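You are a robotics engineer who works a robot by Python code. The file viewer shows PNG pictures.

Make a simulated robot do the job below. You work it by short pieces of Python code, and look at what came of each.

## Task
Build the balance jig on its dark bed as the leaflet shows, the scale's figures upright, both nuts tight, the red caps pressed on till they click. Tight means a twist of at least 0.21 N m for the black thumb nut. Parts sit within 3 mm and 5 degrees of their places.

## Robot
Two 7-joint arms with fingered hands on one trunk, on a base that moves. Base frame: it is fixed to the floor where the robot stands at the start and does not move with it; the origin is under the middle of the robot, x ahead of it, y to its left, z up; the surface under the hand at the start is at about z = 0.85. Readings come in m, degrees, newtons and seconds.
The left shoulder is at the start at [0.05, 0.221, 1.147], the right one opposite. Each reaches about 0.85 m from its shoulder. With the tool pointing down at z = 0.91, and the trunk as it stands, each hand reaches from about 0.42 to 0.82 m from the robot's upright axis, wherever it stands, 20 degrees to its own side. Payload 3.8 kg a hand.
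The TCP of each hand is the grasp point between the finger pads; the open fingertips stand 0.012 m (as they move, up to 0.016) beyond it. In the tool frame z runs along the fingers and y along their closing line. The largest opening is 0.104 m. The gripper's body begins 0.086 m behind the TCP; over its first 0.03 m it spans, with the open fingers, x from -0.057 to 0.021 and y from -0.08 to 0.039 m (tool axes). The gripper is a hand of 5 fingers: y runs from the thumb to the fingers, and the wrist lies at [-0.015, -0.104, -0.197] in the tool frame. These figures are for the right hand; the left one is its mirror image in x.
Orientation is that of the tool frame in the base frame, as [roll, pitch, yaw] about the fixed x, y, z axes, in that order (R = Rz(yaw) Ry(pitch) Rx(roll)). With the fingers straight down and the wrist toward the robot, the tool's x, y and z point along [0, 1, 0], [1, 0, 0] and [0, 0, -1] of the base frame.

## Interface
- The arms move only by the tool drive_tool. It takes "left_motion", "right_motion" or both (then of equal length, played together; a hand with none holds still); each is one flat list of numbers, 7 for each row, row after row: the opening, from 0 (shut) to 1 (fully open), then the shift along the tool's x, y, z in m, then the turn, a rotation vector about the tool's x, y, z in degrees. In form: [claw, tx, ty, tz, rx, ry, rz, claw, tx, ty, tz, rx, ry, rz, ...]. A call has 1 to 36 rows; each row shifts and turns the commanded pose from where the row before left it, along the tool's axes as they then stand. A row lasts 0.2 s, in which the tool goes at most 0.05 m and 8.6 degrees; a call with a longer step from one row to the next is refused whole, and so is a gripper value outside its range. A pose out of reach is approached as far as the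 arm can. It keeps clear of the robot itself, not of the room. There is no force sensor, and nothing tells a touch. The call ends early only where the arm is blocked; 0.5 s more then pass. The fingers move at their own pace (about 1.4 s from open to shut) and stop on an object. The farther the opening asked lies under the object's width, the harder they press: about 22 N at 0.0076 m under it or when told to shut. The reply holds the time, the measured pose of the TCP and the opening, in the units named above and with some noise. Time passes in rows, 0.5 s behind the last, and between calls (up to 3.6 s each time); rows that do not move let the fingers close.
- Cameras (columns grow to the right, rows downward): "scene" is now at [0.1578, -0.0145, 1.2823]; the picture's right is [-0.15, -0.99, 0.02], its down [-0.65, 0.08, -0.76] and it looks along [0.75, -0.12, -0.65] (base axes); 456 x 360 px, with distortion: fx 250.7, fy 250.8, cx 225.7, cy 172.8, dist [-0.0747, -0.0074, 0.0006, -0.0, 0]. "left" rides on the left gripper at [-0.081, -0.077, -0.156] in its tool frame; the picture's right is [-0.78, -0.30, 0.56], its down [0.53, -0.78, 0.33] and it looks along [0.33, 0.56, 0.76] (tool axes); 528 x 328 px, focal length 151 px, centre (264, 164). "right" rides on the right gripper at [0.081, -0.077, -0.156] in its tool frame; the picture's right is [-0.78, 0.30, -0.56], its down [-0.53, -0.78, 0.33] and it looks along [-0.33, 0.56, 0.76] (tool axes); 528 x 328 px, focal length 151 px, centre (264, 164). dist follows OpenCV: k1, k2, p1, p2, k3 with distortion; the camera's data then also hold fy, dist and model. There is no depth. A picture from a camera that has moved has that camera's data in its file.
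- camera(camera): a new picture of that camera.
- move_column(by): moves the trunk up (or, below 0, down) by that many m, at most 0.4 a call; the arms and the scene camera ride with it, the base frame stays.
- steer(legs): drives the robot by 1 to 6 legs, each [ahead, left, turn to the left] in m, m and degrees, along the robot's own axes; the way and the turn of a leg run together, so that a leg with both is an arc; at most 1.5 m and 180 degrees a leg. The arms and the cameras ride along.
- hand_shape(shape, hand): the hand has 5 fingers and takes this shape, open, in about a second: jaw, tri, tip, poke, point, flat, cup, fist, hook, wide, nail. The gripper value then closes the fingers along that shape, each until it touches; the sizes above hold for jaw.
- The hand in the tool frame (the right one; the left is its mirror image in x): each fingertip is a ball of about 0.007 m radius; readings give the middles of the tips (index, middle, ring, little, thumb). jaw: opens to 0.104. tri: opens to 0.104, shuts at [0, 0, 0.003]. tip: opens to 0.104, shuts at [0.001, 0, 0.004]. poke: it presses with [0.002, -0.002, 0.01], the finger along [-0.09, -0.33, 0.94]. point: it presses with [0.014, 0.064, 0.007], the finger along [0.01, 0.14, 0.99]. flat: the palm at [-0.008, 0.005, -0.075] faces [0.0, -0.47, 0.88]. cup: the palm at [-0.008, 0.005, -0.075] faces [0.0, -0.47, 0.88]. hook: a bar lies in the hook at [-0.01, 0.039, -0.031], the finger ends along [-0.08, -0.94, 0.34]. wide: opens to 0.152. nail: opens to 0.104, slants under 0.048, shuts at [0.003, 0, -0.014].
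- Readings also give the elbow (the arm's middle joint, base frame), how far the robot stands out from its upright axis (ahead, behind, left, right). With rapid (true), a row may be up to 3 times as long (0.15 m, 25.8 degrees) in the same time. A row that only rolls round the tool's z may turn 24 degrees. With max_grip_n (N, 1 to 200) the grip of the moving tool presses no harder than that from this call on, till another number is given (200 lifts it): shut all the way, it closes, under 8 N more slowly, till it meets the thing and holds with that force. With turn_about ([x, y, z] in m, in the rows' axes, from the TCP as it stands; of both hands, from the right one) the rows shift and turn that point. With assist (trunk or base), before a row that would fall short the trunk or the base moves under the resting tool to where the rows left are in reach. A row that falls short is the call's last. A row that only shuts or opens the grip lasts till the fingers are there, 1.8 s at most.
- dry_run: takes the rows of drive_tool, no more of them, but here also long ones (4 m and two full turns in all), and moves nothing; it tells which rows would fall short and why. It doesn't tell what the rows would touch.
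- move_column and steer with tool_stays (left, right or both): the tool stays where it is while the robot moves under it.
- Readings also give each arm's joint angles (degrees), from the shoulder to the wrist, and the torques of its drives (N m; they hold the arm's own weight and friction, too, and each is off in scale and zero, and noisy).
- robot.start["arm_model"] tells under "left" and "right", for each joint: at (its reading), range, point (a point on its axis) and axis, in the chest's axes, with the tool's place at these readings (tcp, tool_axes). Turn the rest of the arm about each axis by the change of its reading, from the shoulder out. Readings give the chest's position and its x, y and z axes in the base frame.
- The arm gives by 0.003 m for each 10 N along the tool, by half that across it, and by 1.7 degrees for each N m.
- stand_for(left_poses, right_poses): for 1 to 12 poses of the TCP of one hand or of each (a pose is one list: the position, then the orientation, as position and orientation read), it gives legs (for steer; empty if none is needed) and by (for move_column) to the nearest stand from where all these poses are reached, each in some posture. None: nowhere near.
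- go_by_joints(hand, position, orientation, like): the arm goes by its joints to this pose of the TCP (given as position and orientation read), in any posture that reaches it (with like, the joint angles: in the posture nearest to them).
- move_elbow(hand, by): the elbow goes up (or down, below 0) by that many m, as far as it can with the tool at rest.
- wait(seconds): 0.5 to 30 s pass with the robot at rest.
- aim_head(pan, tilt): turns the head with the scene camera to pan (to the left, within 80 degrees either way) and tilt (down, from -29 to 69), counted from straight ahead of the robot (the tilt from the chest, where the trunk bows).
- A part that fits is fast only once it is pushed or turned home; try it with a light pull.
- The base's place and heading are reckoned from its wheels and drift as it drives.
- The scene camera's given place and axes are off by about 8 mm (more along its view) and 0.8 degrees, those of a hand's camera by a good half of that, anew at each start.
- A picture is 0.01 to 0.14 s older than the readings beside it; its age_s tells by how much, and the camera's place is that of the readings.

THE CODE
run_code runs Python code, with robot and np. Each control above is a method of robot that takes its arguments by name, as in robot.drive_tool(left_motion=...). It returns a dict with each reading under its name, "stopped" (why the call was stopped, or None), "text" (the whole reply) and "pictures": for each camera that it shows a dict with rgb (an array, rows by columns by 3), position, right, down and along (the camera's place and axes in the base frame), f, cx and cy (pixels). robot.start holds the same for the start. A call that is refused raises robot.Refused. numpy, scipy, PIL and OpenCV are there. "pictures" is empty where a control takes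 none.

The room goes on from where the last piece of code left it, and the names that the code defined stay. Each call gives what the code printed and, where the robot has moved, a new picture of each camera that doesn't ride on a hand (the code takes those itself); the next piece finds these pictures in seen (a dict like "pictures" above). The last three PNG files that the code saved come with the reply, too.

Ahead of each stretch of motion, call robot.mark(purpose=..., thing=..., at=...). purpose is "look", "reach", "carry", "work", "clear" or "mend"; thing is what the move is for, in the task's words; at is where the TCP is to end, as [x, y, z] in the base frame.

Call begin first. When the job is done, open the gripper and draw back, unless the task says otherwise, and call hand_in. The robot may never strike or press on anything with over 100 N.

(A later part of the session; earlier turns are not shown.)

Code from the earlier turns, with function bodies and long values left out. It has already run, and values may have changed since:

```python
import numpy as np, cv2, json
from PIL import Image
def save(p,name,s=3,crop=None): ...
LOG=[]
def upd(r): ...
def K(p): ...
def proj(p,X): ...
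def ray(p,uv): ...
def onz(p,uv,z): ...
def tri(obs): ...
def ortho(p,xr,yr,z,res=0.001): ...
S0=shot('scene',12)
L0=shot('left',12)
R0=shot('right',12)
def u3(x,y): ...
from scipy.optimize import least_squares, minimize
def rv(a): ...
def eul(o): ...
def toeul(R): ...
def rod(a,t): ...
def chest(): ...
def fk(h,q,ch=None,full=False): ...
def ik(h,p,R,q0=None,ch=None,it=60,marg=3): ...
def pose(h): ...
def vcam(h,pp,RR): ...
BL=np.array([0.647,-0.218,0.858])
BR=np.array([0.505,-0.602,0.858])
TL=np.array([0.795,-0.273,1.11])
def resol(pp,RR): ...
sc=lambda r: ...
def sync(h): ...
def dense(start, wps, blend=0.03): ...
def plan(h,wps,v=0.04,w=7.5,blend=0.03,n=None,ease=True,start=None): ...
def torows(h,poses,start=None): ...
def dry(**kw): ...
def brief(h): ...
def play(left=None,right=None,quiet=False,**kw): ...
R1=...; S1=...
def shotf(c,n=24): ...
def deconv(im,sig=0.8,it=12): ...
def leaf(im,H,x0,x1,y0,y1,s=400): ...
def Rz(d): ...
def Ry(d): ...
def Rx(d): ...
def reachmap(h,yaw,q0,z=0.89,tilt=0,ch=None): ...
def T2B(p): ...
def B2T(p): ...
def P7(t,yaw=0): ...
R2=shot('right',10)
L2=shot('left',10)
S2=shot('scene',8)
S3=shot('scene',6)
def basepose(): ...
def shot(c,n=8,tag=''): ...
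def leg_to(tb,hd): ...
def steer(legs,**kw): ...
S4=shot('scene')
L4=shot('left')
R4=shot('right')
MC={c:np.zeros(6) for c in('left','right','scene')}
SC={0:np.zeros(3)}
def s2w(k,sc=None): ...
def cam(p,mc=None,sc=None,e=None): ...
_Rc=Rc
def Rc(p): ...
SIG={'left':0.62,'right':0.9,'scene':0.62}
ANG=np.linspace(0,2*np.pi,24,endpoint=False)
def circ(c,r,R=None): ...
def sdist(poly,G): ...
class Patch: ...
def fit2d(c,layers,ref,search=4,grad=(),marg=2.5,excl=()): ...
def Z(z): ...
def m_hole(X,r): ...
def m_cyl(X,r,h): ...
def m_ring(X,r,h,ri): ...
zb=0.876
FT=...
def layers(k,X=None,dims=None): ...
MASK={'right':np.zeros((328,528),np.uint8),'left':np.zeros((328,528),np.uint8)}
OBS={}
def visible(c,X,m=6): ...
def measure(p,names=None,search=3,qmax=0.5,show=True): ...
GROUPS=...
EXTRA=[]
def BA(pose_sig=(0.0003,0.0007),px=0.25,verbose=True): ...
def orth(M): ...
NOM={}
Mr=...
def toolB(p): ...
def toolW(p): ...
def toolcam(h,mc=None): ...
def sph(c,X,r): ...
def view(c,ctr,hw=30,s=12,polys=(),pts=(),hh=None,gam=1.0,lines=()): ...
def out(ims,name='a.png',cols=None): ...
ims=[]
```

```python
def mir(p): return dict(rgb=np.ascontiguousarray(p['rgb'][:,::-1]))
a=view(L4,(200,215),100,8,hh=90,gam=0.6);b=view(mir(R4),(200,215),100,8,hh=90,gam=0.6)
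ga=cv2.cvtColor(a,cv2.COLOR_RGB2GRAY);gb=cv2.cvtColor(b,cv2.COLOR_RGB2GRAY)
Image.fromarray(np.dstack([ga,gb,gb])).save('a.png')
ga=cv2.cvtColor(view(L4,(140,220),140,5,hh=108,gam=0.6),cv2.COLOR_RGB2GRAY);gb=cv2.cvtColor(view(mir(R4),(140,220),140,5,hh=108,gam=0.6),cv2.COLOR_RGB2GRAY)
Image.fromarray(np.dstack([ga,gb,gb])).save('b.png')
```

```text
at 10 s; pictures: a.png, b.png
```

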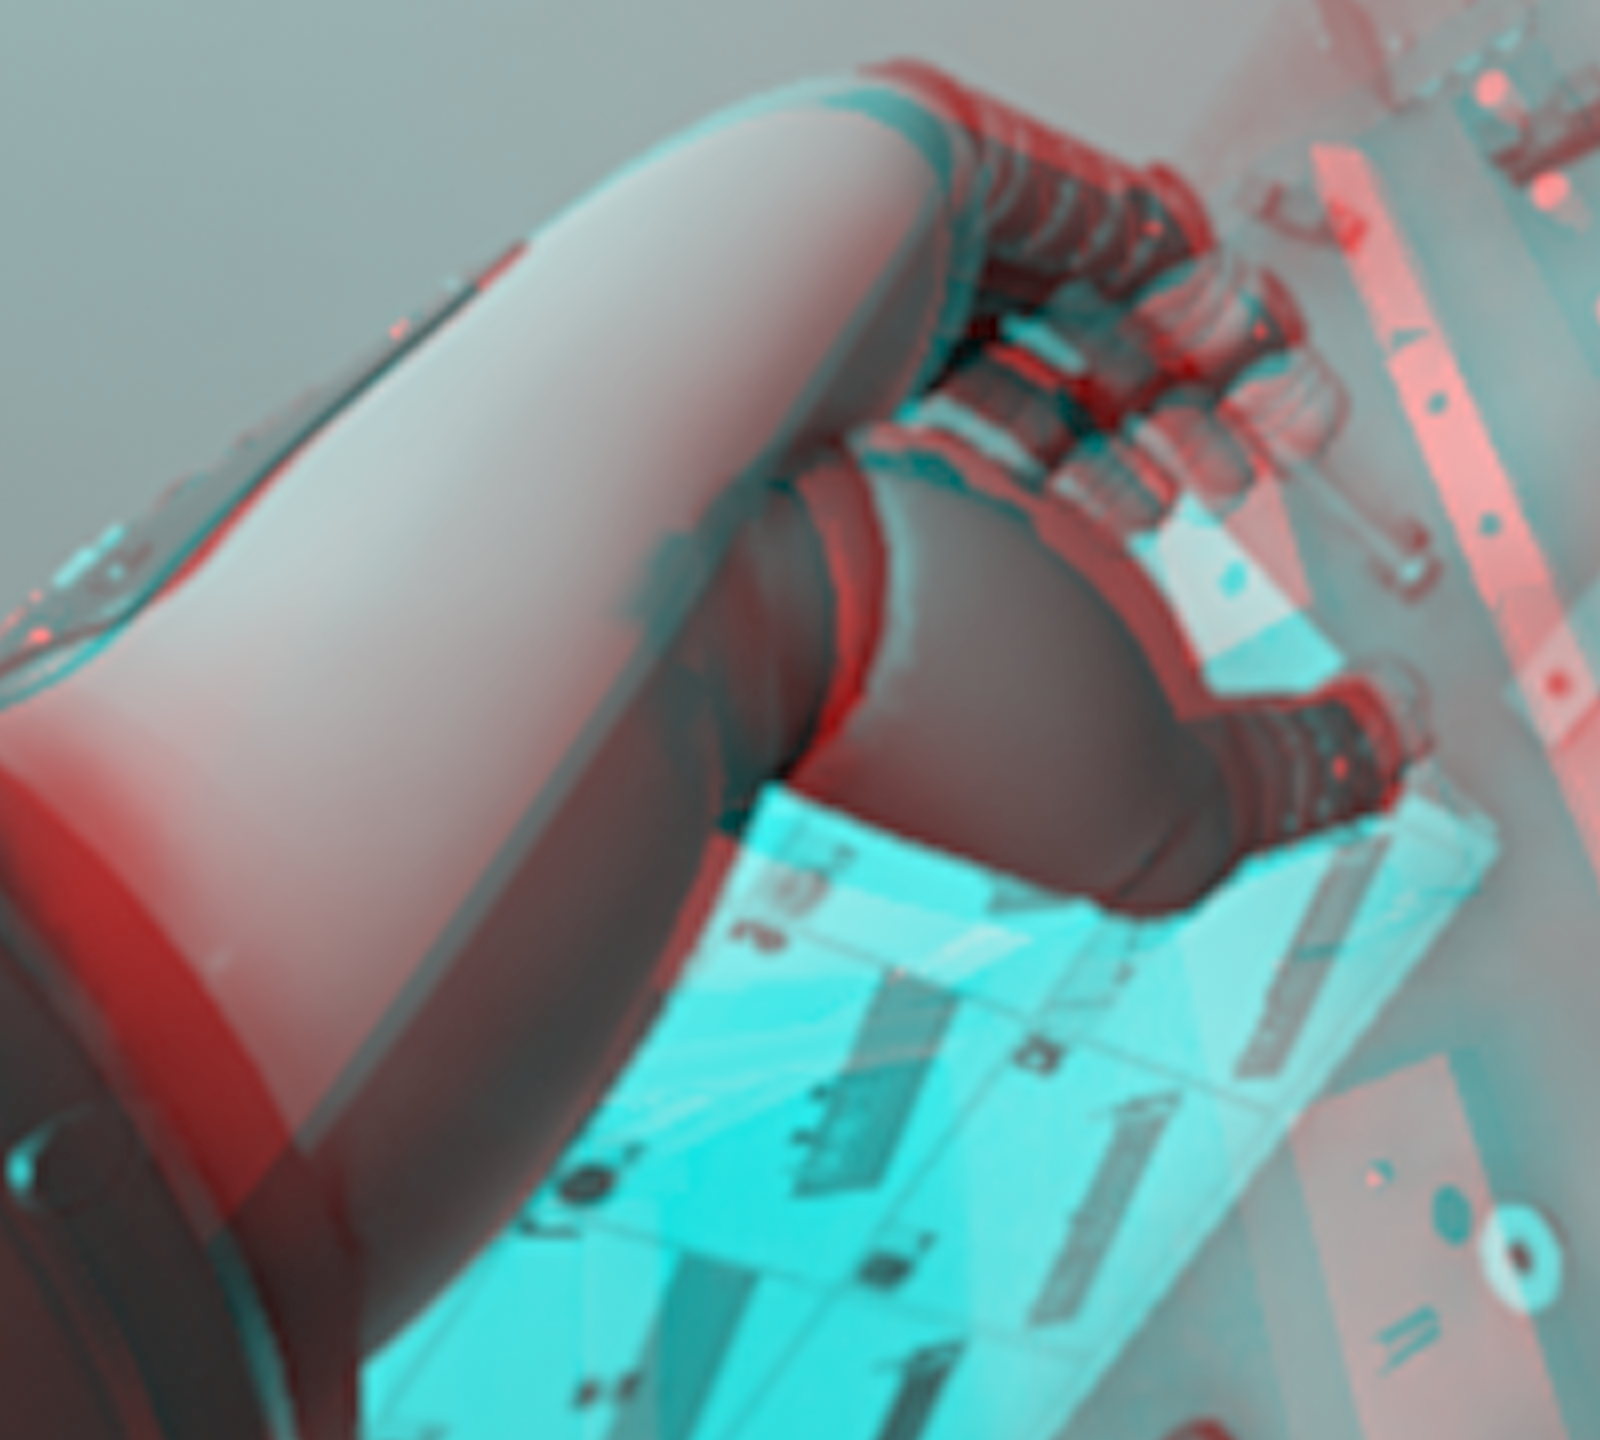

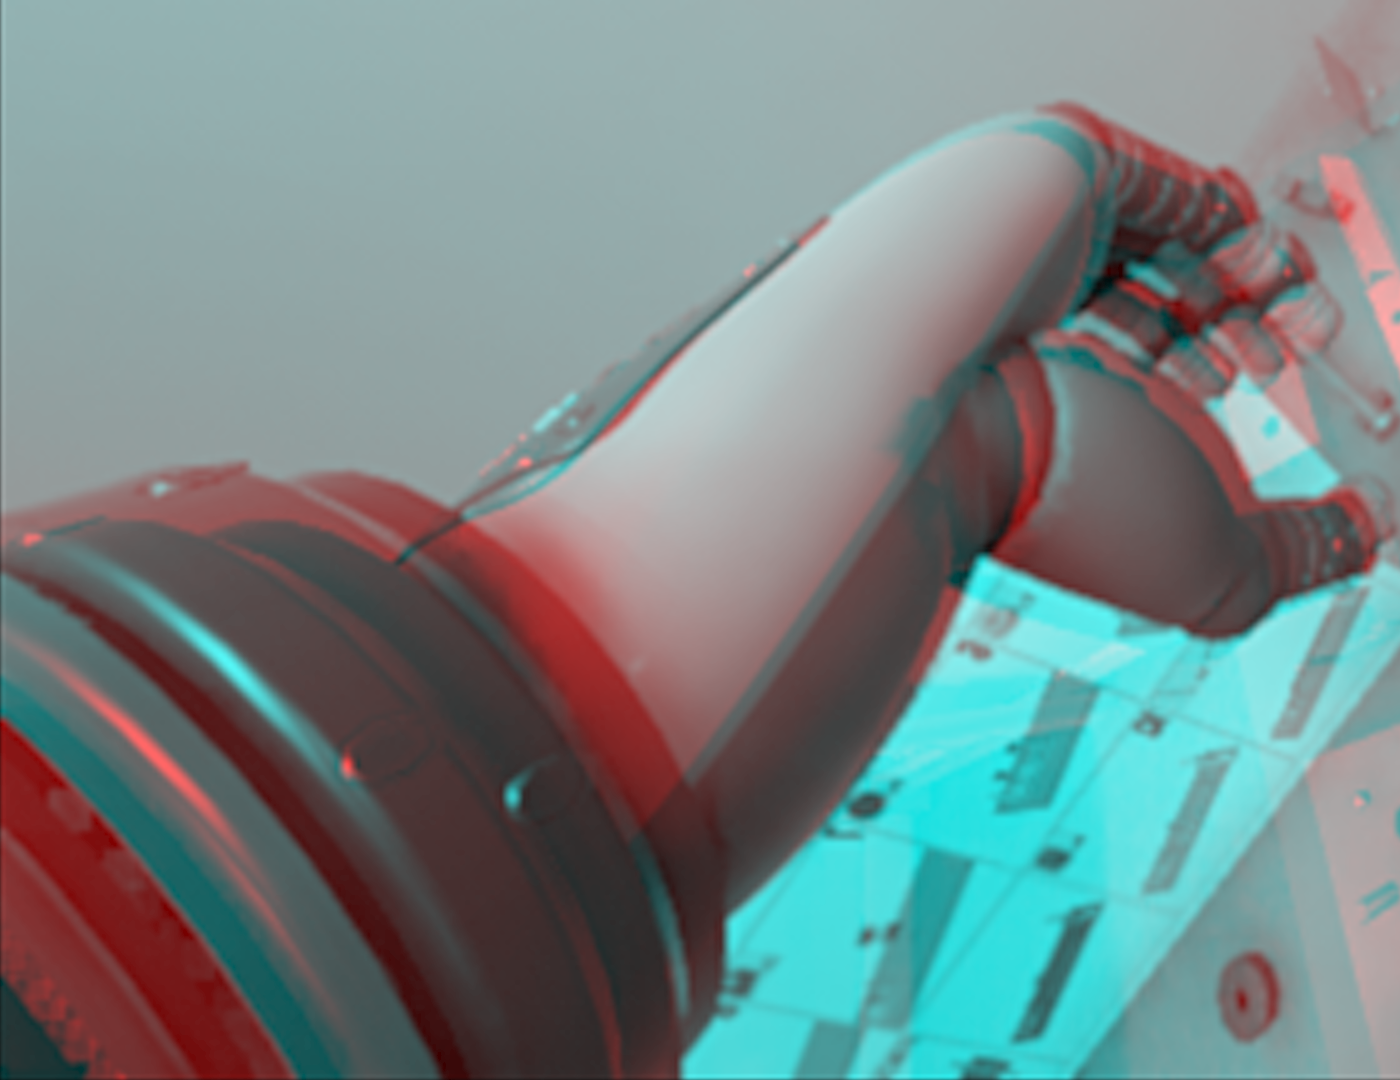

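```python
# leaflet patches as further tie points
def leafplane():
    Xs=np.array([FT[k][0] for k in FT if k.startswith('lf')]) if any(k.startswith('lf') for k in FT) else B2T(np.array([BL,BR,TL]))
    m=Xs.mean(0);n=np.linalg.svd(Xs-m)[2][2];return m,n
def onplane(c,uv,m,n):
    d=ray(c,uv);return c['position']+d*(((m-c['position'])@n)/(d@n))[:,None]
LFUV={'lf_y':u3(608,355),'lf_k':u3(629,547),'lf_r':u3(432,579),'lf_b':u3(647,708),'lf_10':u3(395,403),'lf_9':u3(332,121),'lf_5':u3(590,160),'lf_6':u3(613,391),'lf_1':u3(771,188),'lf_t':u3(415,925),'lf_n':u3(531,487)}
m,n=leafplane()
for k,uv in LFUV.items():
    FT[k]=[onplane(cam(R1),uv,m,n)[0],'leaf',None];OBS[(R1['id'],k)]=uv
def leaffit(p,k,search=6):
    c=cam(p);c1=cam(R1);m,n=leafplane();m=FT[k][0]
    X=onplane(c1,LFUV[k],m,n)[0]
    if not visible(c,X,10): return None
    u0=proj(c,X)[0];sc=np.linalg.norm(proj(c,X+[0,0.013,0])[0]-u0);hw=int(np.clip(sc,5,12));ss=3;hw2=hw+search+3
    g=(np.arange(-hw2*ss,hw2*ss+1))/ss;U=np.stack(np.meshgrid(g,g),2)+np.round(u0)
    uv1=proj(c1,onplane(c,U.reshape(-1,2),m,n)).reshape(U.shape).astype(np.float32)
    T=cv2.remap(R1['rgb'].astype(np.float32),uv1[...,0],uv1[...,1],cv2.INTER_CUBIC);T=cv2.GaussianBlur(T,(0,0),SIG[p['cam']]*ss*0.75)
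    g2=np.arange(-hw,hw+1.);V=np.stack(np.meshgrid(g2,g2),2)
    Tm=cv2.remap(T,((V[...,0]+hw2)*ss).astype(np.float32),((V[...,1]+hw2)*ss).astype(np.float32),cv2.INTER_LINEAR).reshape(-1,3)
    im=p['rgb'].astype(np.float32)
    def f(d):
        W=(V+np.round(u0)+d).astype(np.float32);I=np.stack([map_coordinates(im[...,j],[W[...,1].astype(float).ravel(),W[...,0].astype(float).ravel()],order=1) for j in range(3)],1)
        a=(I-I.mean(0)).ravel();b=(Tm-Tm.mean(0)).ravel();return a/np.linalg.norm(a)-b/np.linalg.norm(b)
    d=min([np.array([a,b],float) for a in range(-search,search+1) for b in range(-search,search+1)],key=lambda d:(f(d)**2).sum())
    r=minimize(lambda d:(f(d)**2).sum(),d,method='Nelder-Mead',options=dict(xatol=0.01,initial_simplex=[d,d+[.5,0],d+[0,.5]]))
    return u0+r.x,r.x,1-r.fun/2
from scipy.ndimage import map_coordinates
def leafmeasure(ps,search):
    for p in ps:
        s=''
        for k in LFUV:
            o=leaffit(p,k,search)
            if o is None: continue
            s+=' %s(%.1f,%.1f|%.2f)'%(k,*o[1],o[2])
            if o[2]>0.85: OBS[(p['id'],k)]=o[0]
            else: OBS.pop((p['id'],k),None)
        print(p['id'],p['cam'],s)
leafmeasure([S0,S1,S2,S4,R0,R2,R4,L0,L2],7)
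```

```text
0 scene  lf_y(0.5,-2.2|0.97) lf_k(-0.1,-2.2|0.97) lf_r(-0.2,-2.3|0.99) lf_b(-0.5,-2.1|0.99) lf_10(-0.1,-2.3|0.97) lf_9(0.3,-2.4|0.97) lf_5(1.0,-2.1|0.98) lf_6(0.5,-2.2|0.96) lf_1(1.6,-1.3|0.98) lf_t(-1.3,-1.7|0.95) lf_n(-0.2,-2.2|0.96)
4 scene  lf_y(0.4,-2.2|0.97) lf_k(-0.6,-1.7|0.53) lf_r(-0.2,-2.2|0.98) lf_b(-0.5,-2.1|0.99) lf_10(0.1,-2.3|0.98) lf_9(0.3,-2.4|0.97) lf_5(1.0,-2.1|0.98) lf_6(0.5,-2.1|0.96) lf_1(1.6,-1.2|0.98) lf_t(0.4,-1.5|0.99) lf_n(0.2,-2.3|0.98)
7 scene  lf_y(0.5,-2.2|0.97) lf_k(-0.1,-2.2|0.98) lf_r(-0.2,-2.2|0.99) lf_b(-0.5,-2.1|0.99) lf_10(0.0,-2.3|0.97) lf_9(5.6,-1.0|0.42) lf_5(-3.4,-5.2|0.51) lf_6(0.5,-2.2|0.96) lf_1(-8.0,7.6|0.35) lf_t(-1.4,-1.7|0.93) lf_n(0.2,-2.4|0.98)
9 scene  lf_y(3.4,-1.5|0.97) lf_10(2.3,-1.7|0.97) lf_9(2.5,-1.8|0.98) lf_5(-4.0,0.3|0.38) lf_6(3.4,-1.4|0.96) lf_1(-5.6,3.4|0.27) lf_n(2.6,-1.8|0.98)
2 right  lf_9(0.3,-0.9|0.98) lf_5(0.8,-0.3|0.98) lf_1(0.8,0.6|0.99) lf_t(0.6,0.1|0.99)
5 right  lf_r(1.4,0.3|0.99) lf_n(1.5,6.3|0.68)
11 right  lf_y(2.2,3.3|0.99) lf_k(1.8,3.9|0.62) lf_r(1.3,2.4|0.99) lf_10(1.2,2.0|0.97) lf_6(1.9,3.4|0.95) lf_n(1.7,2.8|0.99)
1 left  lf_9(6.5,-4.0|0.84)
6 left
at 10 s; pictures: none, as the robot has not moved
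```

```python
_layers=layers
_measure=measure
def measure(p,names=None,**kw): return _measure(p,names or [k for k in FT if FT[k][1] in('hole','cyl','ring')],**kw)
BA(px=1.0,verbose=False);BA(px=0.4,verbose=False)
leafmeasure([S0,S1,S2,S4,R0,R2,R4,L0,L2],2)
for p in LOG: measure(p,search=1,qmax=0.45,show=False)
E=BA();print(np.c_[E[:,:3]*1e3,np.degrees(E[:,3:])].round(2))
for k,v in FT.items(): print(k,v[0])
ims=[]
for p in(L2,R2,L0,R0):
    h=p['cam'];c=toolcam(h);c['rgb']=p['rgb'];tips=np.array(p['st'][h+'_fingertips'])
    ims.append(view(c,proj(c,[0,0,0])[0],36,6,[sph(c,t,0.007) for t in tips],hh=68,gam=0.7))
out(ims)
```

```text
n 177 median 0.188 bad [(4, 'lf_t', [-0.9, -0.2]), (8, 'nut1', [-1.1, -0.0])]
n 177 median 0.114 bad [(0, 'lf_t', [0.9, -0.0]), (7, 'lf_t', [1.0, -0.0])]
0 scene  lf_y(-0.1,-0.1|0.97) lf_k(0.2,0.2|0.97) lf_r(0.1,0.2|0.98) lf_b(0.2,-0.1|0.99) lf_10(-0.2,0.1|0.97) lf_9(-0.2,-0.3|0.94) lf_5(0.0,-0.1|0.97) lf_6(0.1,-0.1|0.96) lf_1(0.2,-0.2|0.98) lf_t(0.6,0.3|0.99) lf_n(0.2,-0.1|0.97)
4 scene  lf_y(-0.2,-0.1|0.97) lf_k(-0.3,0.5|0.54) lf_r(-0.1,0.2|0.98) lf_b(0.2,-0.1|0.98) lf_10(-0.2,0.1|0.97) lf_9(-0.3,-0.3|0.94) lf_5(-0.0,-0.1|0.97) lf_6(-0.1,-0.0|0.96) lf_1(0.2,-0.2|0.98) lf_t(0.5,0.3|0.99) lf_n(0.2,-0.2|0.97)
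7 scene  lf_y(0.1,-0.2|0.97) lf_k(0.2,0.2|0.98) lf_r(0.1,0.2|0.98) lf_b(0.2,-0.1|0.98) lf_10(-0.1,0.1|0.96) lf_9(0.0,0.0|0.26) lf_5(1.5,-1.6|0.22) lf_6(0.1,-0.1|0.96) lf_1(4.0,4.0|-0.04) lf_t(0.5,0.3|0.99) lf_n(0.2,-0.2|0.97)
9 scene  lf_y(-0.1,-0.2|0.97) lf_10(0.0,0.1|0.98) lf_9(0.1,-0.1|0.99) lf_5(4.0,-0.0|0.36) lf_6(0.1,-0.1|0.96) lf_1(-2.0,0.0|-0.03)
2 right  lf_9(-0.3,-0.3|0.99) lf_5(0.0,-0.2|0.99) lf_1(0.2,-0.2|0.99) lf_t(-0.0,0.4|0.99)
5 right  lf_r(0.1,0.2|0.99)
11 right  lf_y(0.1,-0.1|0.98) lf_k(-0.4,-0.5|0.70) lf_r(-0.2,0.1|0.99) lf_10(-0.2,-0.1|0.97) lf_6(-0.6,0.0|0.87) lf_n(-0.1,-0.1|0.99)
1 left  lf_9(-0.3,2.0|0.77)
6 left 
left [ 5.7 -3.4  8.5] [0.05 0.18 0.14] +- [1.3 1.2 1.2] [0.13 0.11 0.1 ]
right [3.2 0.8 8. ] [-0.15 -0.3   0.12] +- [0.9 1.  0.7] [0.06 0.08 0.07]
scene [ -0.    4.8 -15.5] [-0.37 -0.33 -0.16] +- [1.2 1.2 0.8] [0.08 0.08 0.06]
{0: ([0.0, 0.0], np.float64(0.0)), 1: ([-1.9, -7.9], np.float64(-0.81))}
n 180 median 0.085 bad []
[[-0.03  0.02  0.02 -0.    0.    0.01]
 [-0.16 -0.35  0.05 -0.05  0.01 -0.01]
 [ 0.21  0.06  0.15  0.04 -0.05  0.  ]
 [-0.04  0.03  0.17  0.01 -0.01 -0.01]
 [-0.02  0.02  0.01 -0.   -0.    0.01]
 [-0.    0.28 -0.11  0.05 -0.01  0.  ]
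 [ 0.11 -0.06 -0.13 -0.   -0.   -0.  ]
 [ 0.05  0.07 -0.01  0.    0.    0.02]
 [-0.11 -0.07 -0.01 -0.01  0.01 -0.02]
 [ 0.05 -0.05  0.06 -0.   -0.01 -0.03]
 [ 0.22  0.33  0.01  0.05 -0.02  0.01]
 [-0.27 -0.28 -0.22 -0.08  0.06  0.01]]
hFL [0.5206 0.3908 0.8758]
hNL [0.4253 0.3905 0.8758]
hFR [ 0.4912 -0.0966  0.8758]
hNR [ 0.4599 -0.2158  0.8758]
yel1 [0.5998 0.4653 0.8619]
yel2 [ 0.6135 -0.0517  0.8618]
red1 [0.7536 0.274  0.8667]
red2 [0.7346 0.6097 0.8668]
red3 [0.8912 0.0564 0.8668]
nut1 [0.3813 0.5334 0.8707]
nut2 [ 0.6411 -0.1726  0.8706]
barL [0.6754 0.4064 0.8639]
barR [0.6966 0.0695 0.8639]
sb1 [0.8111 0.5649 0.8738]
sb2 [0.9061 0.5638 0.8739]
lb2 [0.6181 0.5541 0.8739]
lb1 [0.499  0.5859 0.8739]
bm1 [0.783  0.4694 0.8682]
bm2 [0.8308 0.4694 0.8682]
lf_y [ 0.7692 -0.0753  1.0074]
lf_k [ 0.7771 -0.1776  1.0034]
lf_r [ 0.7258 -0.1762  0.932 ]
lf_b [ 0.7723 -0.278   1.0065]
lf_10 [ 0.7261 -0.0957  0.9322]
lf_9 [0.7255 0.0073 0.9323]
lf_5 [0.7696 0.0083 1.0084]
lf_6 [ 0.769  -0.0925  1.0078]
lf_1 [0.8124 0.0088 1.0838]
lf_t [ 0.709  -0.3699  0.8954]
lf_n [ 0.7488 -0.1372  0.9717]
at 10 s; pictures: a.png
```

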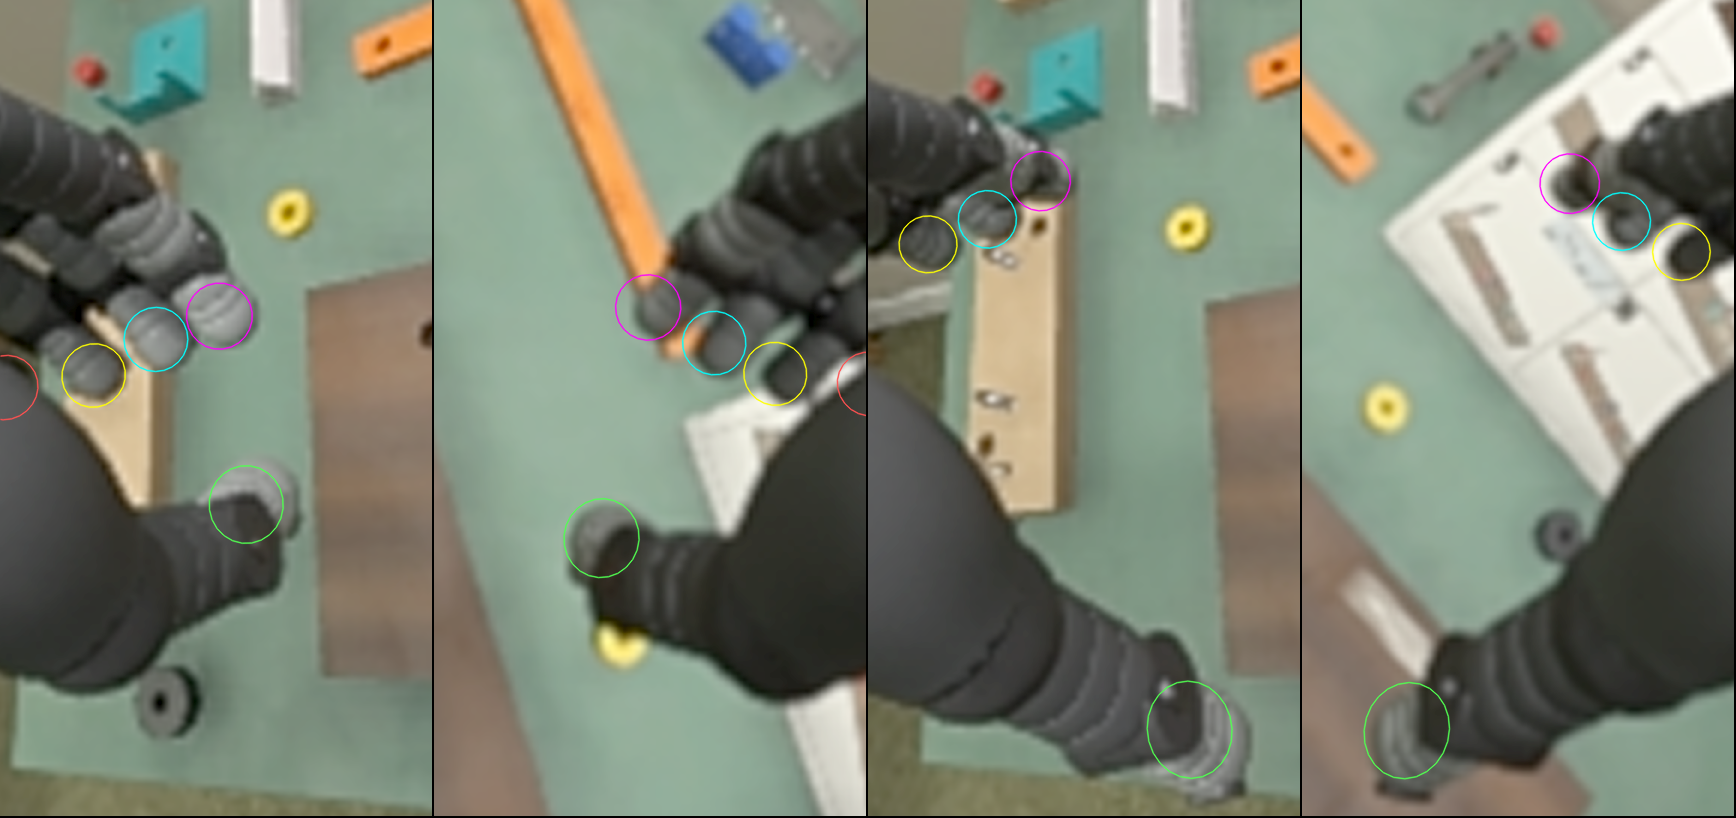

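```python
def grid(c,ctr,hw,s,hh=None,gam=0.7,step=5,**kw):
    im=view(c,ctr,hw,s,hh=hh,gam=gam,**kw);hh=hh or hw;x0=int(round(ctr[0]-hw));y0=int(round(ctr[1]-hh))
    for x in range(x0,x0+2*hw):
        if x%step==0:
            X=int((x-x0+.5)*s);cv2.line(im,(X,0),(X,8),(255,255,255),1)
            if x%10==0: cv2.putText(im,str(x),(X-14,22),0,0.45,(255,255,0),1)
            for y in range(y0,y0+2*hh):
                if y%step==0: cv2.circle(im,(X,int((y-y0+.5)*s)),1,(255,0,0),-1)
    for y in range(y0,y0+2*hh):
        if y%10==0: cv2.putText(im,str(y),(2,int((y-y0+.5)*s)+5),0,0.45,(255,255,0),1)
    return im
out([grid(L4,(256,192),26,14,36),grid(R4,(271,190),26,14,36)],'a.png')
out([grid(L2,(256,192),26,14,36),grid(R2,(271,190),26,14,36)],'b.png')
for h in('left','right'):
    T=np.array([p['st'][h+'_fingertips'] for p in(L2,S3,L4)]);print(T.mean(0),T.std(0).mean())
```

```text
[[-0.0061  0.0229  0.0039]
 [ 0.0113  0.024   0.0034]
 [ 0.0272  0.0233  0.0002]
 [ 0.0425  0.026  -0.0114]
 [ 0.0002 -0.0218  0.0031]] 0.0004399775527382962
[[ 0.0067  0.0237  0.0039]
 [-0.011   0.0238  0.0026]
 [-0.0266  0.0236  0.0002]
 [-0.0433  0.0268 -0.0123]
 [ 0.0001 -0.0249  0.0027]] 0.00023884495720078957
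at 10 s; pictures: a.png, b.png
```

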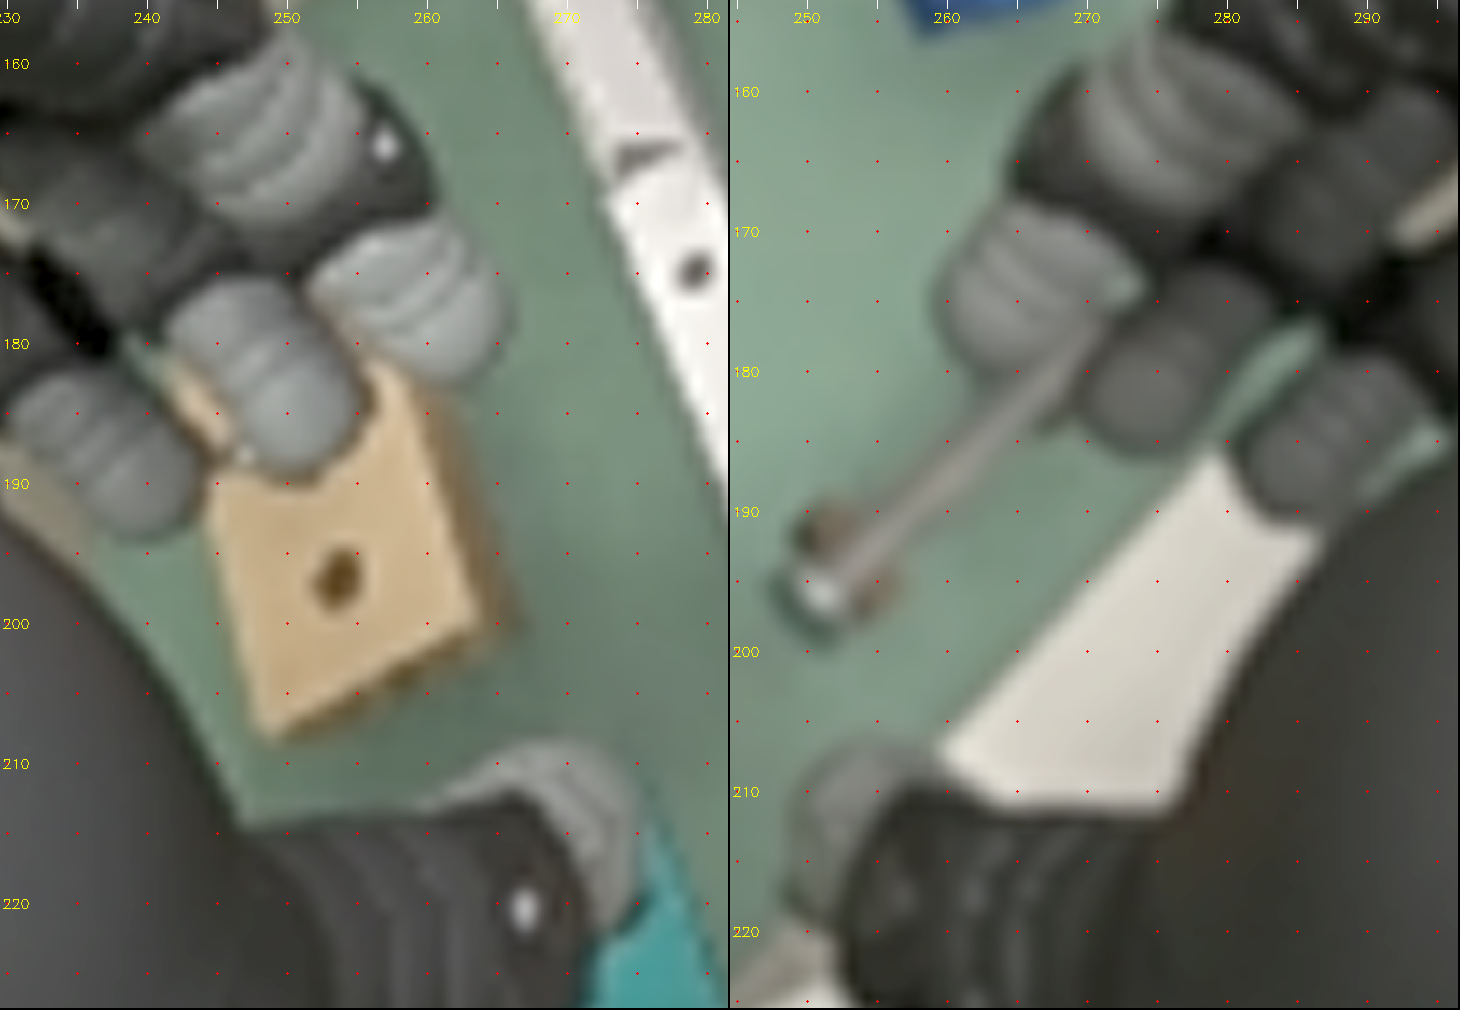

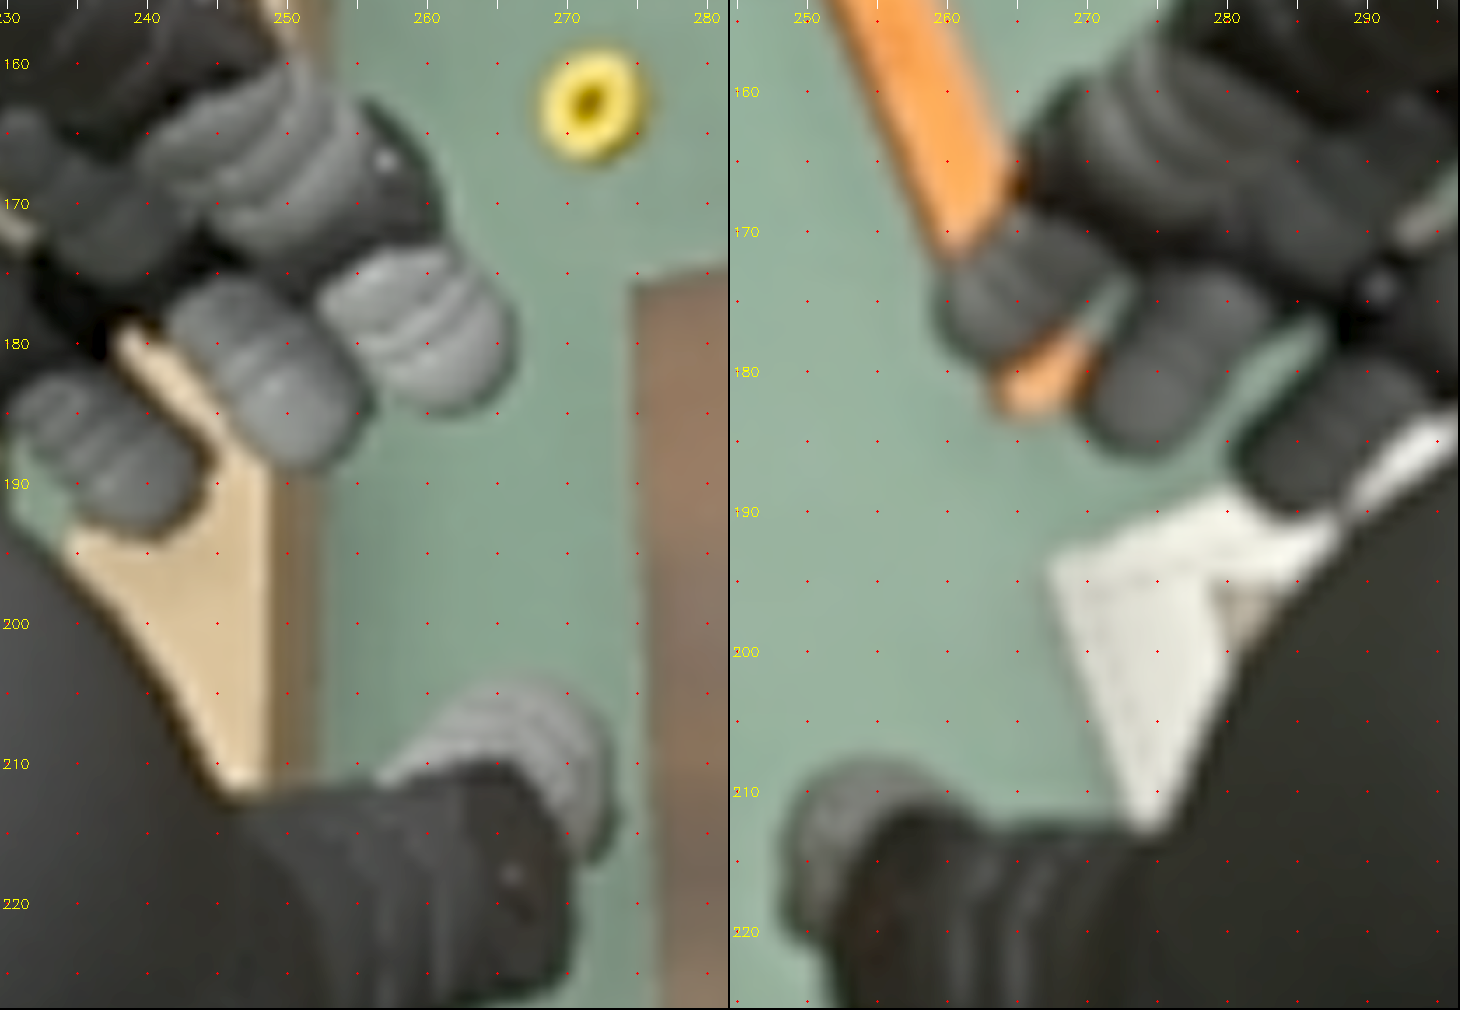

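```python
TIPS=np.array([(0.0064,0.0233,0.0043),(-0.0111,0.0235,0.0034),(-0.0269,0.0231,0.0006),(0,-0.0241,0.0032)])
TUV={'left':np.array([(260.6,178),(250.8,184.5),(239.5,189.3),(268.7,214.7)]),'right':np.array([(264.3,175),(274.5,181.5),(285.5,186.3),(255.2,213)])}
def tipres(mc):
    return np.concatenate([(proj(toolcam(h,mc),TIPS*[-1 if h=='left' else 1,1,1])-TUV[h]).ravel()/0.7 for h in TUV])
EXTRA[:]=[tipres]
def cost():
    return sum(min((np.linalg.norm(proj(cam(LOG[i]),FT[k][0])[0]-uv)**2),0.5) for (i,k),uv in OBS.items())
BA();print(tipres(MC).reshape(2,4,2)*0.7,cost())
for c_,f0 in(('hand',150.6),('scene',250.7)):
  for s in(0.995,1.005):
    for p in LOG:
        if (p['cam']=='scene')==(c_=='scene'):
            p['f']=f0*s
            if 'fy' in p:p['fy']=250.8*s
    BA(verbose=False);print(c_,s,cost(),{c:(MC[c][:3]*1e3).round(1) for c in MC},FT['hFL'][0])
  for p in LOG:
        if (p['cam']=='scene')==(c_=='scene'):
            p['f']=f0
            if 'fy' in p:p['fy']=250.8
BA(verbose=False)
```

```text
left [ 4.7 -2.5 10.4] [-0.04  0.16  0.18] +- [0.6 0.7 0.9] [0.12 0.11 0.08]
right [ 0.8 -0.2  8.7] [-0.17 -0.28  0.11] +- [0.5 0.4 0.5] [0.06 0.07 0.06]
scene [ -1.9   6.3 -15.4] [-0.4  -0.35 -0.16] +- [0.8 1.  0.6] [0.08 0.07 0.05]
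{0: ([0.0, 0.0], np.float64(0.0)), 1: ([-1.5, -7.6], np.float64(-0.79))}
n 180 median 0.086 bad []
[[[ 0.2994 -0.627 ]
  [-0.609  -0.6655]
  [ 0.5894  0.1588]
  [-0.4949  0.6164]]

 [[-1.1057  0.0903]
  [-0.548  -0.0091]
  [-1.4452  0.7436]
  [ 0.3271 -0.6487]]] 2.7000397679096864
n 180 median 0.097 bad []
hand 0.995 3.3360634665998616 {'left': array([ 4.6, -2.6, 11.4]), 'right': array([ 1.2, -0.1,  9.9]), 'scene': array([ -1.2,   6.5, -16. ])} [0.5198 0.3934 0.8733]
n 180 median 0.089 bad []
hand 1.005 2.7386746519816776 {'left': array([ 4.9, -2.4,  9.5]), 'right': array([ 0.3, -0.2,  7.5]), 'scene': array([ -2.5,   6.1, -14.7])} [0.521  0.3937 0.8728]
n 180 median 0.09 bad []
scene 0.995 2.712435369382069 {'left': array([ 4.7, -2.5, 10.7]), 'right': array([ 0.6, -0.1,  8.8]), 'scene': array([ -2.3,   6.1, -12.5])} [0.5204 0.3938 0.8727]
n 180 median 0.088 bad []
scene 1.005 3.0054731614718735 {'left': array([ 4.8, -2.5, 10.2]), 'right': array([ 0.9, -0.3,  8.6]), 'scene': array([ -1.4,   6.5, -18.3])} [0.5204 0.3933 0.8734]
n 180 median 0.086 bad []
at 10 s; pictures: none, as the robot has not moved
```

```python
def fit3d(cs,model,x0,free=None,grad=(),marg=2.0,excl=None,roi=None,shift=0.0,prior=None,iters=2,step=0.0002,show=None,s=10,hw=None,gam=0.8):
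    x=np.array(x0,float);free=list(range(len(x))) if free is None else list(free);nf=len(free)
    step=np.broadcast_to(step,x.shape)[free]
    D=np.zeros((len(cs),2))
    for it in range(iters):
        pts=[Patch(c,[proj(c,l)+D[j] for l in model(x)],marg=marg,excl=[proj(c,l) for l in (excl(c) if excl else [])],roi=[proj(c,l)+D[j] for l in roi(x)] if roi else None) for j,c in enumerate(cs)]
        def f(y):
            z=x.copy();z[free]=x[free]+y[:nf]*step;L=model(z);d=D+(y[nf:].reshape(-1,2)*0.1 if shift else 0)
            r=[pt.res([proj(c,l)+d[j] for l in L],grad)/wt[j] for j,(c,pt) in enumerate(zip(cs,pts))]
            if shift: r.append(d.ravel()/shift)
            if prior: r.append(np.array([(z[i]-v)/sg for i,v,sg in prior]))
            return np.concatenate(r)
        wt=[1]*len(cs);L=model(x)
        wt=[max(2.0,np.sqrt((pt.res([proj(c,l)+D[j] for l in L],grad)**2).mean()))*3 for j,(c,pt) in enumerate(zip(cs,pts))]
        n=nf+(2*len(cs) if shift else 0)
        r=least_squares(f,np.zeros(n),jac=lambda y:np.array([(f(y+e)-f(y-e)) for e in np.eye(n)*0.5]).T,max_nfev=12,x_scale=10.)
        x[free]+=r.x[:nf]*step
        if shift: D=D+r.x[nf:].reshape(-1,2)*0.1
    sd=np.sqrt(np.diag(np.linalg.pinv(r.jac.T@r.jac)))[:nf]*step
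    if show:
        ims=[]
        for j,c in enumerate(cs):
            L=model(x);uv=np.vstack([proj(c,l) for l in (roi(x) if roi else L)]);w_=hw or int(np.ptp(uv,axis=0).max()/2+5)
            ims.append(view(c,(uv.min(0)+uv.max(0))/2,w_,max(2,min(s,int(260/w_))),L,gam=gam))
        out(ims,show,cols=min(len(ims),3))
    fit3d.D=D;fit3d.rms=np.array(wt)/3
    return x,sd
def boxpts(c,yaw,a,b,z0,z1):
    Q=Rz(yaw);return np.array([[c[0],c[1],0]+Q@[i*a/2,j*b/2,0]+Z(z) for z in(z0,z1) for i,j in((-1,-1),(1,-1),(1,1),(-1,1))])
def m_box(c,yaw,a,b,z0,z1):
    B=boxpts(c,yaw,a,b,z0,z1);return [B,B[4:]]
cs=[cam(p) for p in(L4,R4,S4)]
d0=[tri([(cs[0],u3(*a)),(cs[1],u3(*b))])[0] for a,b in[((936,542),(533,253)),((907,491),(587,245)),((882,446),(632,238)),((861,409),(674,233))]]
print(np.array(d0))
cr=[tri([(cs[0],u3(*a)),(cs[1],u3(*b))])[0] for a,b in[((941,587),(488,258)),((984,565),(517,296)),((877,393),(692,258))]];print(np.array(cr))
def m_rack(x):
    u,v,yaw,a,b,zt,zr,pitch,r,zd,du,dv=x
    L=m_box((u,v),yaw,a,b,zt,zr)
    for i in(3,2,1,0):
        c=np.array([u+du,v+dv,zd])+Rz(yaw)@[(i-1.5)*pitch,0,0];L+=m_cyl(c,r,zd-zr)
    return L
mid=np.mean(d0,0)
x,sd=fit3d(cs,m_rack,[mid[0],mid[1],0,0.2,0.032,0.853,0.863,0.05,0.004,mid[2],0,0],step=[2e-4,2e-4,.1]+[2e-4]*9,shift=0.15,show='a.png',iters=3)
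print(x,sd*1e3,fit3d.D);RACK=x
```

```text
[[0.765  0.3994 0.8857]
 [0.8144 0.3996 0.8858]
 [0.8629 0.3994 0.8869]
 [0.914  0.3996 0.885 ]]
[[0.7396 0.4155 0.8665]
 [0.7403 0.3799 0.865 ]
 [0.9335 0.3814 0.867 ]]
[ 0.841   0.4005  0.3065  0.2001  0.0395  0.8527  0.8612  0.0498  0.0058  0.8853 -0.0002  0.0002] [ 0.5374  0.3115 43.5806  0.6364  0.1978  0.5545  0.5513  0.095   0.0514  0.499   0.3514  0.1462] [[ 0.1194 -0.1085]
 [-0.0883 -0.156 ]
 [-0.0623 -0.0197]]
at 10 s; pictures: a.png
```

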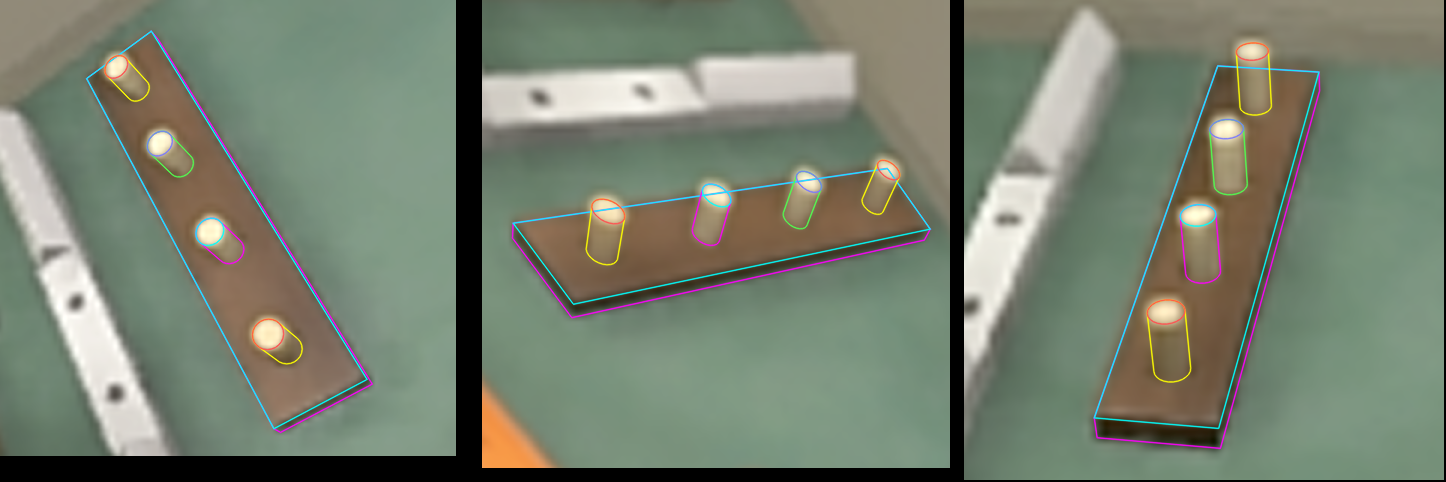

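```python
def holefit(k,ps):
    cs=[cam(p) for p in ps if visible(cam(p),FT[k][0])]
    x,sd=fit3d(cs,lambda x:m_hole(x[:3],x[3]),np.r_[FT[k][0],0.006],free=[3],shift=0.3,grad=(0,));return x[3],sd
for k in('hFL','hNL','hFR','hNR','sb1','lb2','barL','bm1'): print(k,FT[k][0],holefit(k,[S4,R2,R4,L2,L4,S0] if k[0]=='h' else [S4,R4,L4]))
# small block
def m_sb(x):
    u,v,yaw,a,b,zt,z1,hs,r,ps,pr,ph,du,dv,pu,pv=x;Q=Rz(yaw);c=np.array([u,v,z1])
    L=m_box((u,v),yaw,a,b,zt,z1)
    for s in(1,-1): L+=m_hole(c+Q@[s*hs/2+du,dv,0],r)
    for s in(1,-1): L+=[m_cyl(c+Q@[s*ps/2+pu,pv,ph],pr,ph)[0]]
    return L
mid=(FT['sb1'][0]+FT['sb2'][0])/2
cs=[cam(p) for p in(R4,S4,L2)]
x,sd=fit3d(cs,m_sb,[mid[0],mid[1],0,0.14,0.05,0.853,0.871,0.095,0.006,0.048,0.003,0.022,0,0,0,0],step=[2e-4,2e-4,.1]+[2e-4]*13,shift=0.15,show='a.png',iters=3,grad=(0,))
print(x,sd*1e3,fit3d.D);SB=x
def m_lb(x):
    u,v,yaw,a,b,zt,z1,hu,hv,r,ps,pr,ph,qs,qr,qh,du,dv,pu,pv=x;Q=Rz(yaw);c=np.array([u,v,z1])
    L=m_box((u,v),yaw,a,b,zt,z1)
    for s in(1,-1): L+=m_hole(c+Q@[s*hu/2+du,-s*hv/2+dv,0],r)
    for s in(1,-1): L+=[m_cyl(c+Q@[s*qs/2+pu,pv,qh],qr,qh)[0],m_cyl(c+Q@[s*ps/2+pu,pv,ph],pr,ph)[0]]
    return L
mid=(FT['lb1'][0]+FT['lb2'][0])/2
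cs=[cam(p) for p in(R2,S4,S0)]
x,sd=fit3d(cs,m_lb,[mid[0],mid[1],0,0.18,0.06,0.853,0.871,0.12,0.032,0.006,0.08,0.0035,0.024,0.14,0.002,0.007,0,0,0,0],step=[2e-4,2e-4,.1]+[2e-4]*17,shift=0.15,show='b.png',iters=3,grad=(0,))
print(x,sd*1e3,fit3d.D);LB=x
```

```text
hFL [0.5204 0.3935 0.8731] (np.float64(0.005998364991297648), array([0.0001]))
hNL [0.4248 0.3932 0.8731] (np.float64(0.005931070563560012), array([0.0001]))
hFR [ 0.4908 -0.0954  0.8731] (np.float64(0.005906615898887301), array([0.0001]))
hNR [ 0.4596 -0.2151  0.8731] (np.float64(0.005989717189239269), array([0.0001]))
sb1 [0.8119 0.5684 0.8709] (np.float64(0.005998644136262801), array([0.0002]))
lb2 [0.6183 0.5575 0.8709] (np.float64(0.006485815289124568), array([0.0001]))
barL [0.6757 0.4093 0.861 ] (np.float64(0.004415350106311589), array([0.0001]))
bm1 [0.7838 0.4727 0.8652] (np.float64(0.0038517898109156753), array([0.0002]))
[ 0.8595  0.5674 -0.5752  0.1401  0.0575  0.8526  0.8711  0.0953  0.0056  0.0477  0.004   0.0227  0.      0.0005 -0.0002  0.0005] [ 0.7772  0.7298 87.2249  0.3939  0.1931  0.8315  0.6699  0.3433  0.1581  0.2921  0.1425  0.4752  0.1965  0.1503  0.3022  0.2488] [[ 0.1095  0.0489]
 [-0.0798  0.0353]
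 [ 0.0417  0.0657]]
[ 0.5587  0.5742  0.0053  0.1907  0.0598  0.8512  0.8712  0.1195  0.0317  0.0064  0.0806  0.0054  0.0196  0.1473  0.003   0.0033 -0.0003 -0.0008  0.0003
  0.0002] [ 0.3902  0.5826 61.3169  0.3296  0.1632  0.606   0.5118  0.2799  0.2692  0.1055  0.4108  0.1829  0.4189  0.3942  0.2458  0.5271  0.1604  0.1391  0.2425
  0.3069] [[ 0.079   0.0414]
 [-0.0341  0.0789]
 [-0.0159 -0.0093]]
at 10 s; pictures: a.png, b.png
```

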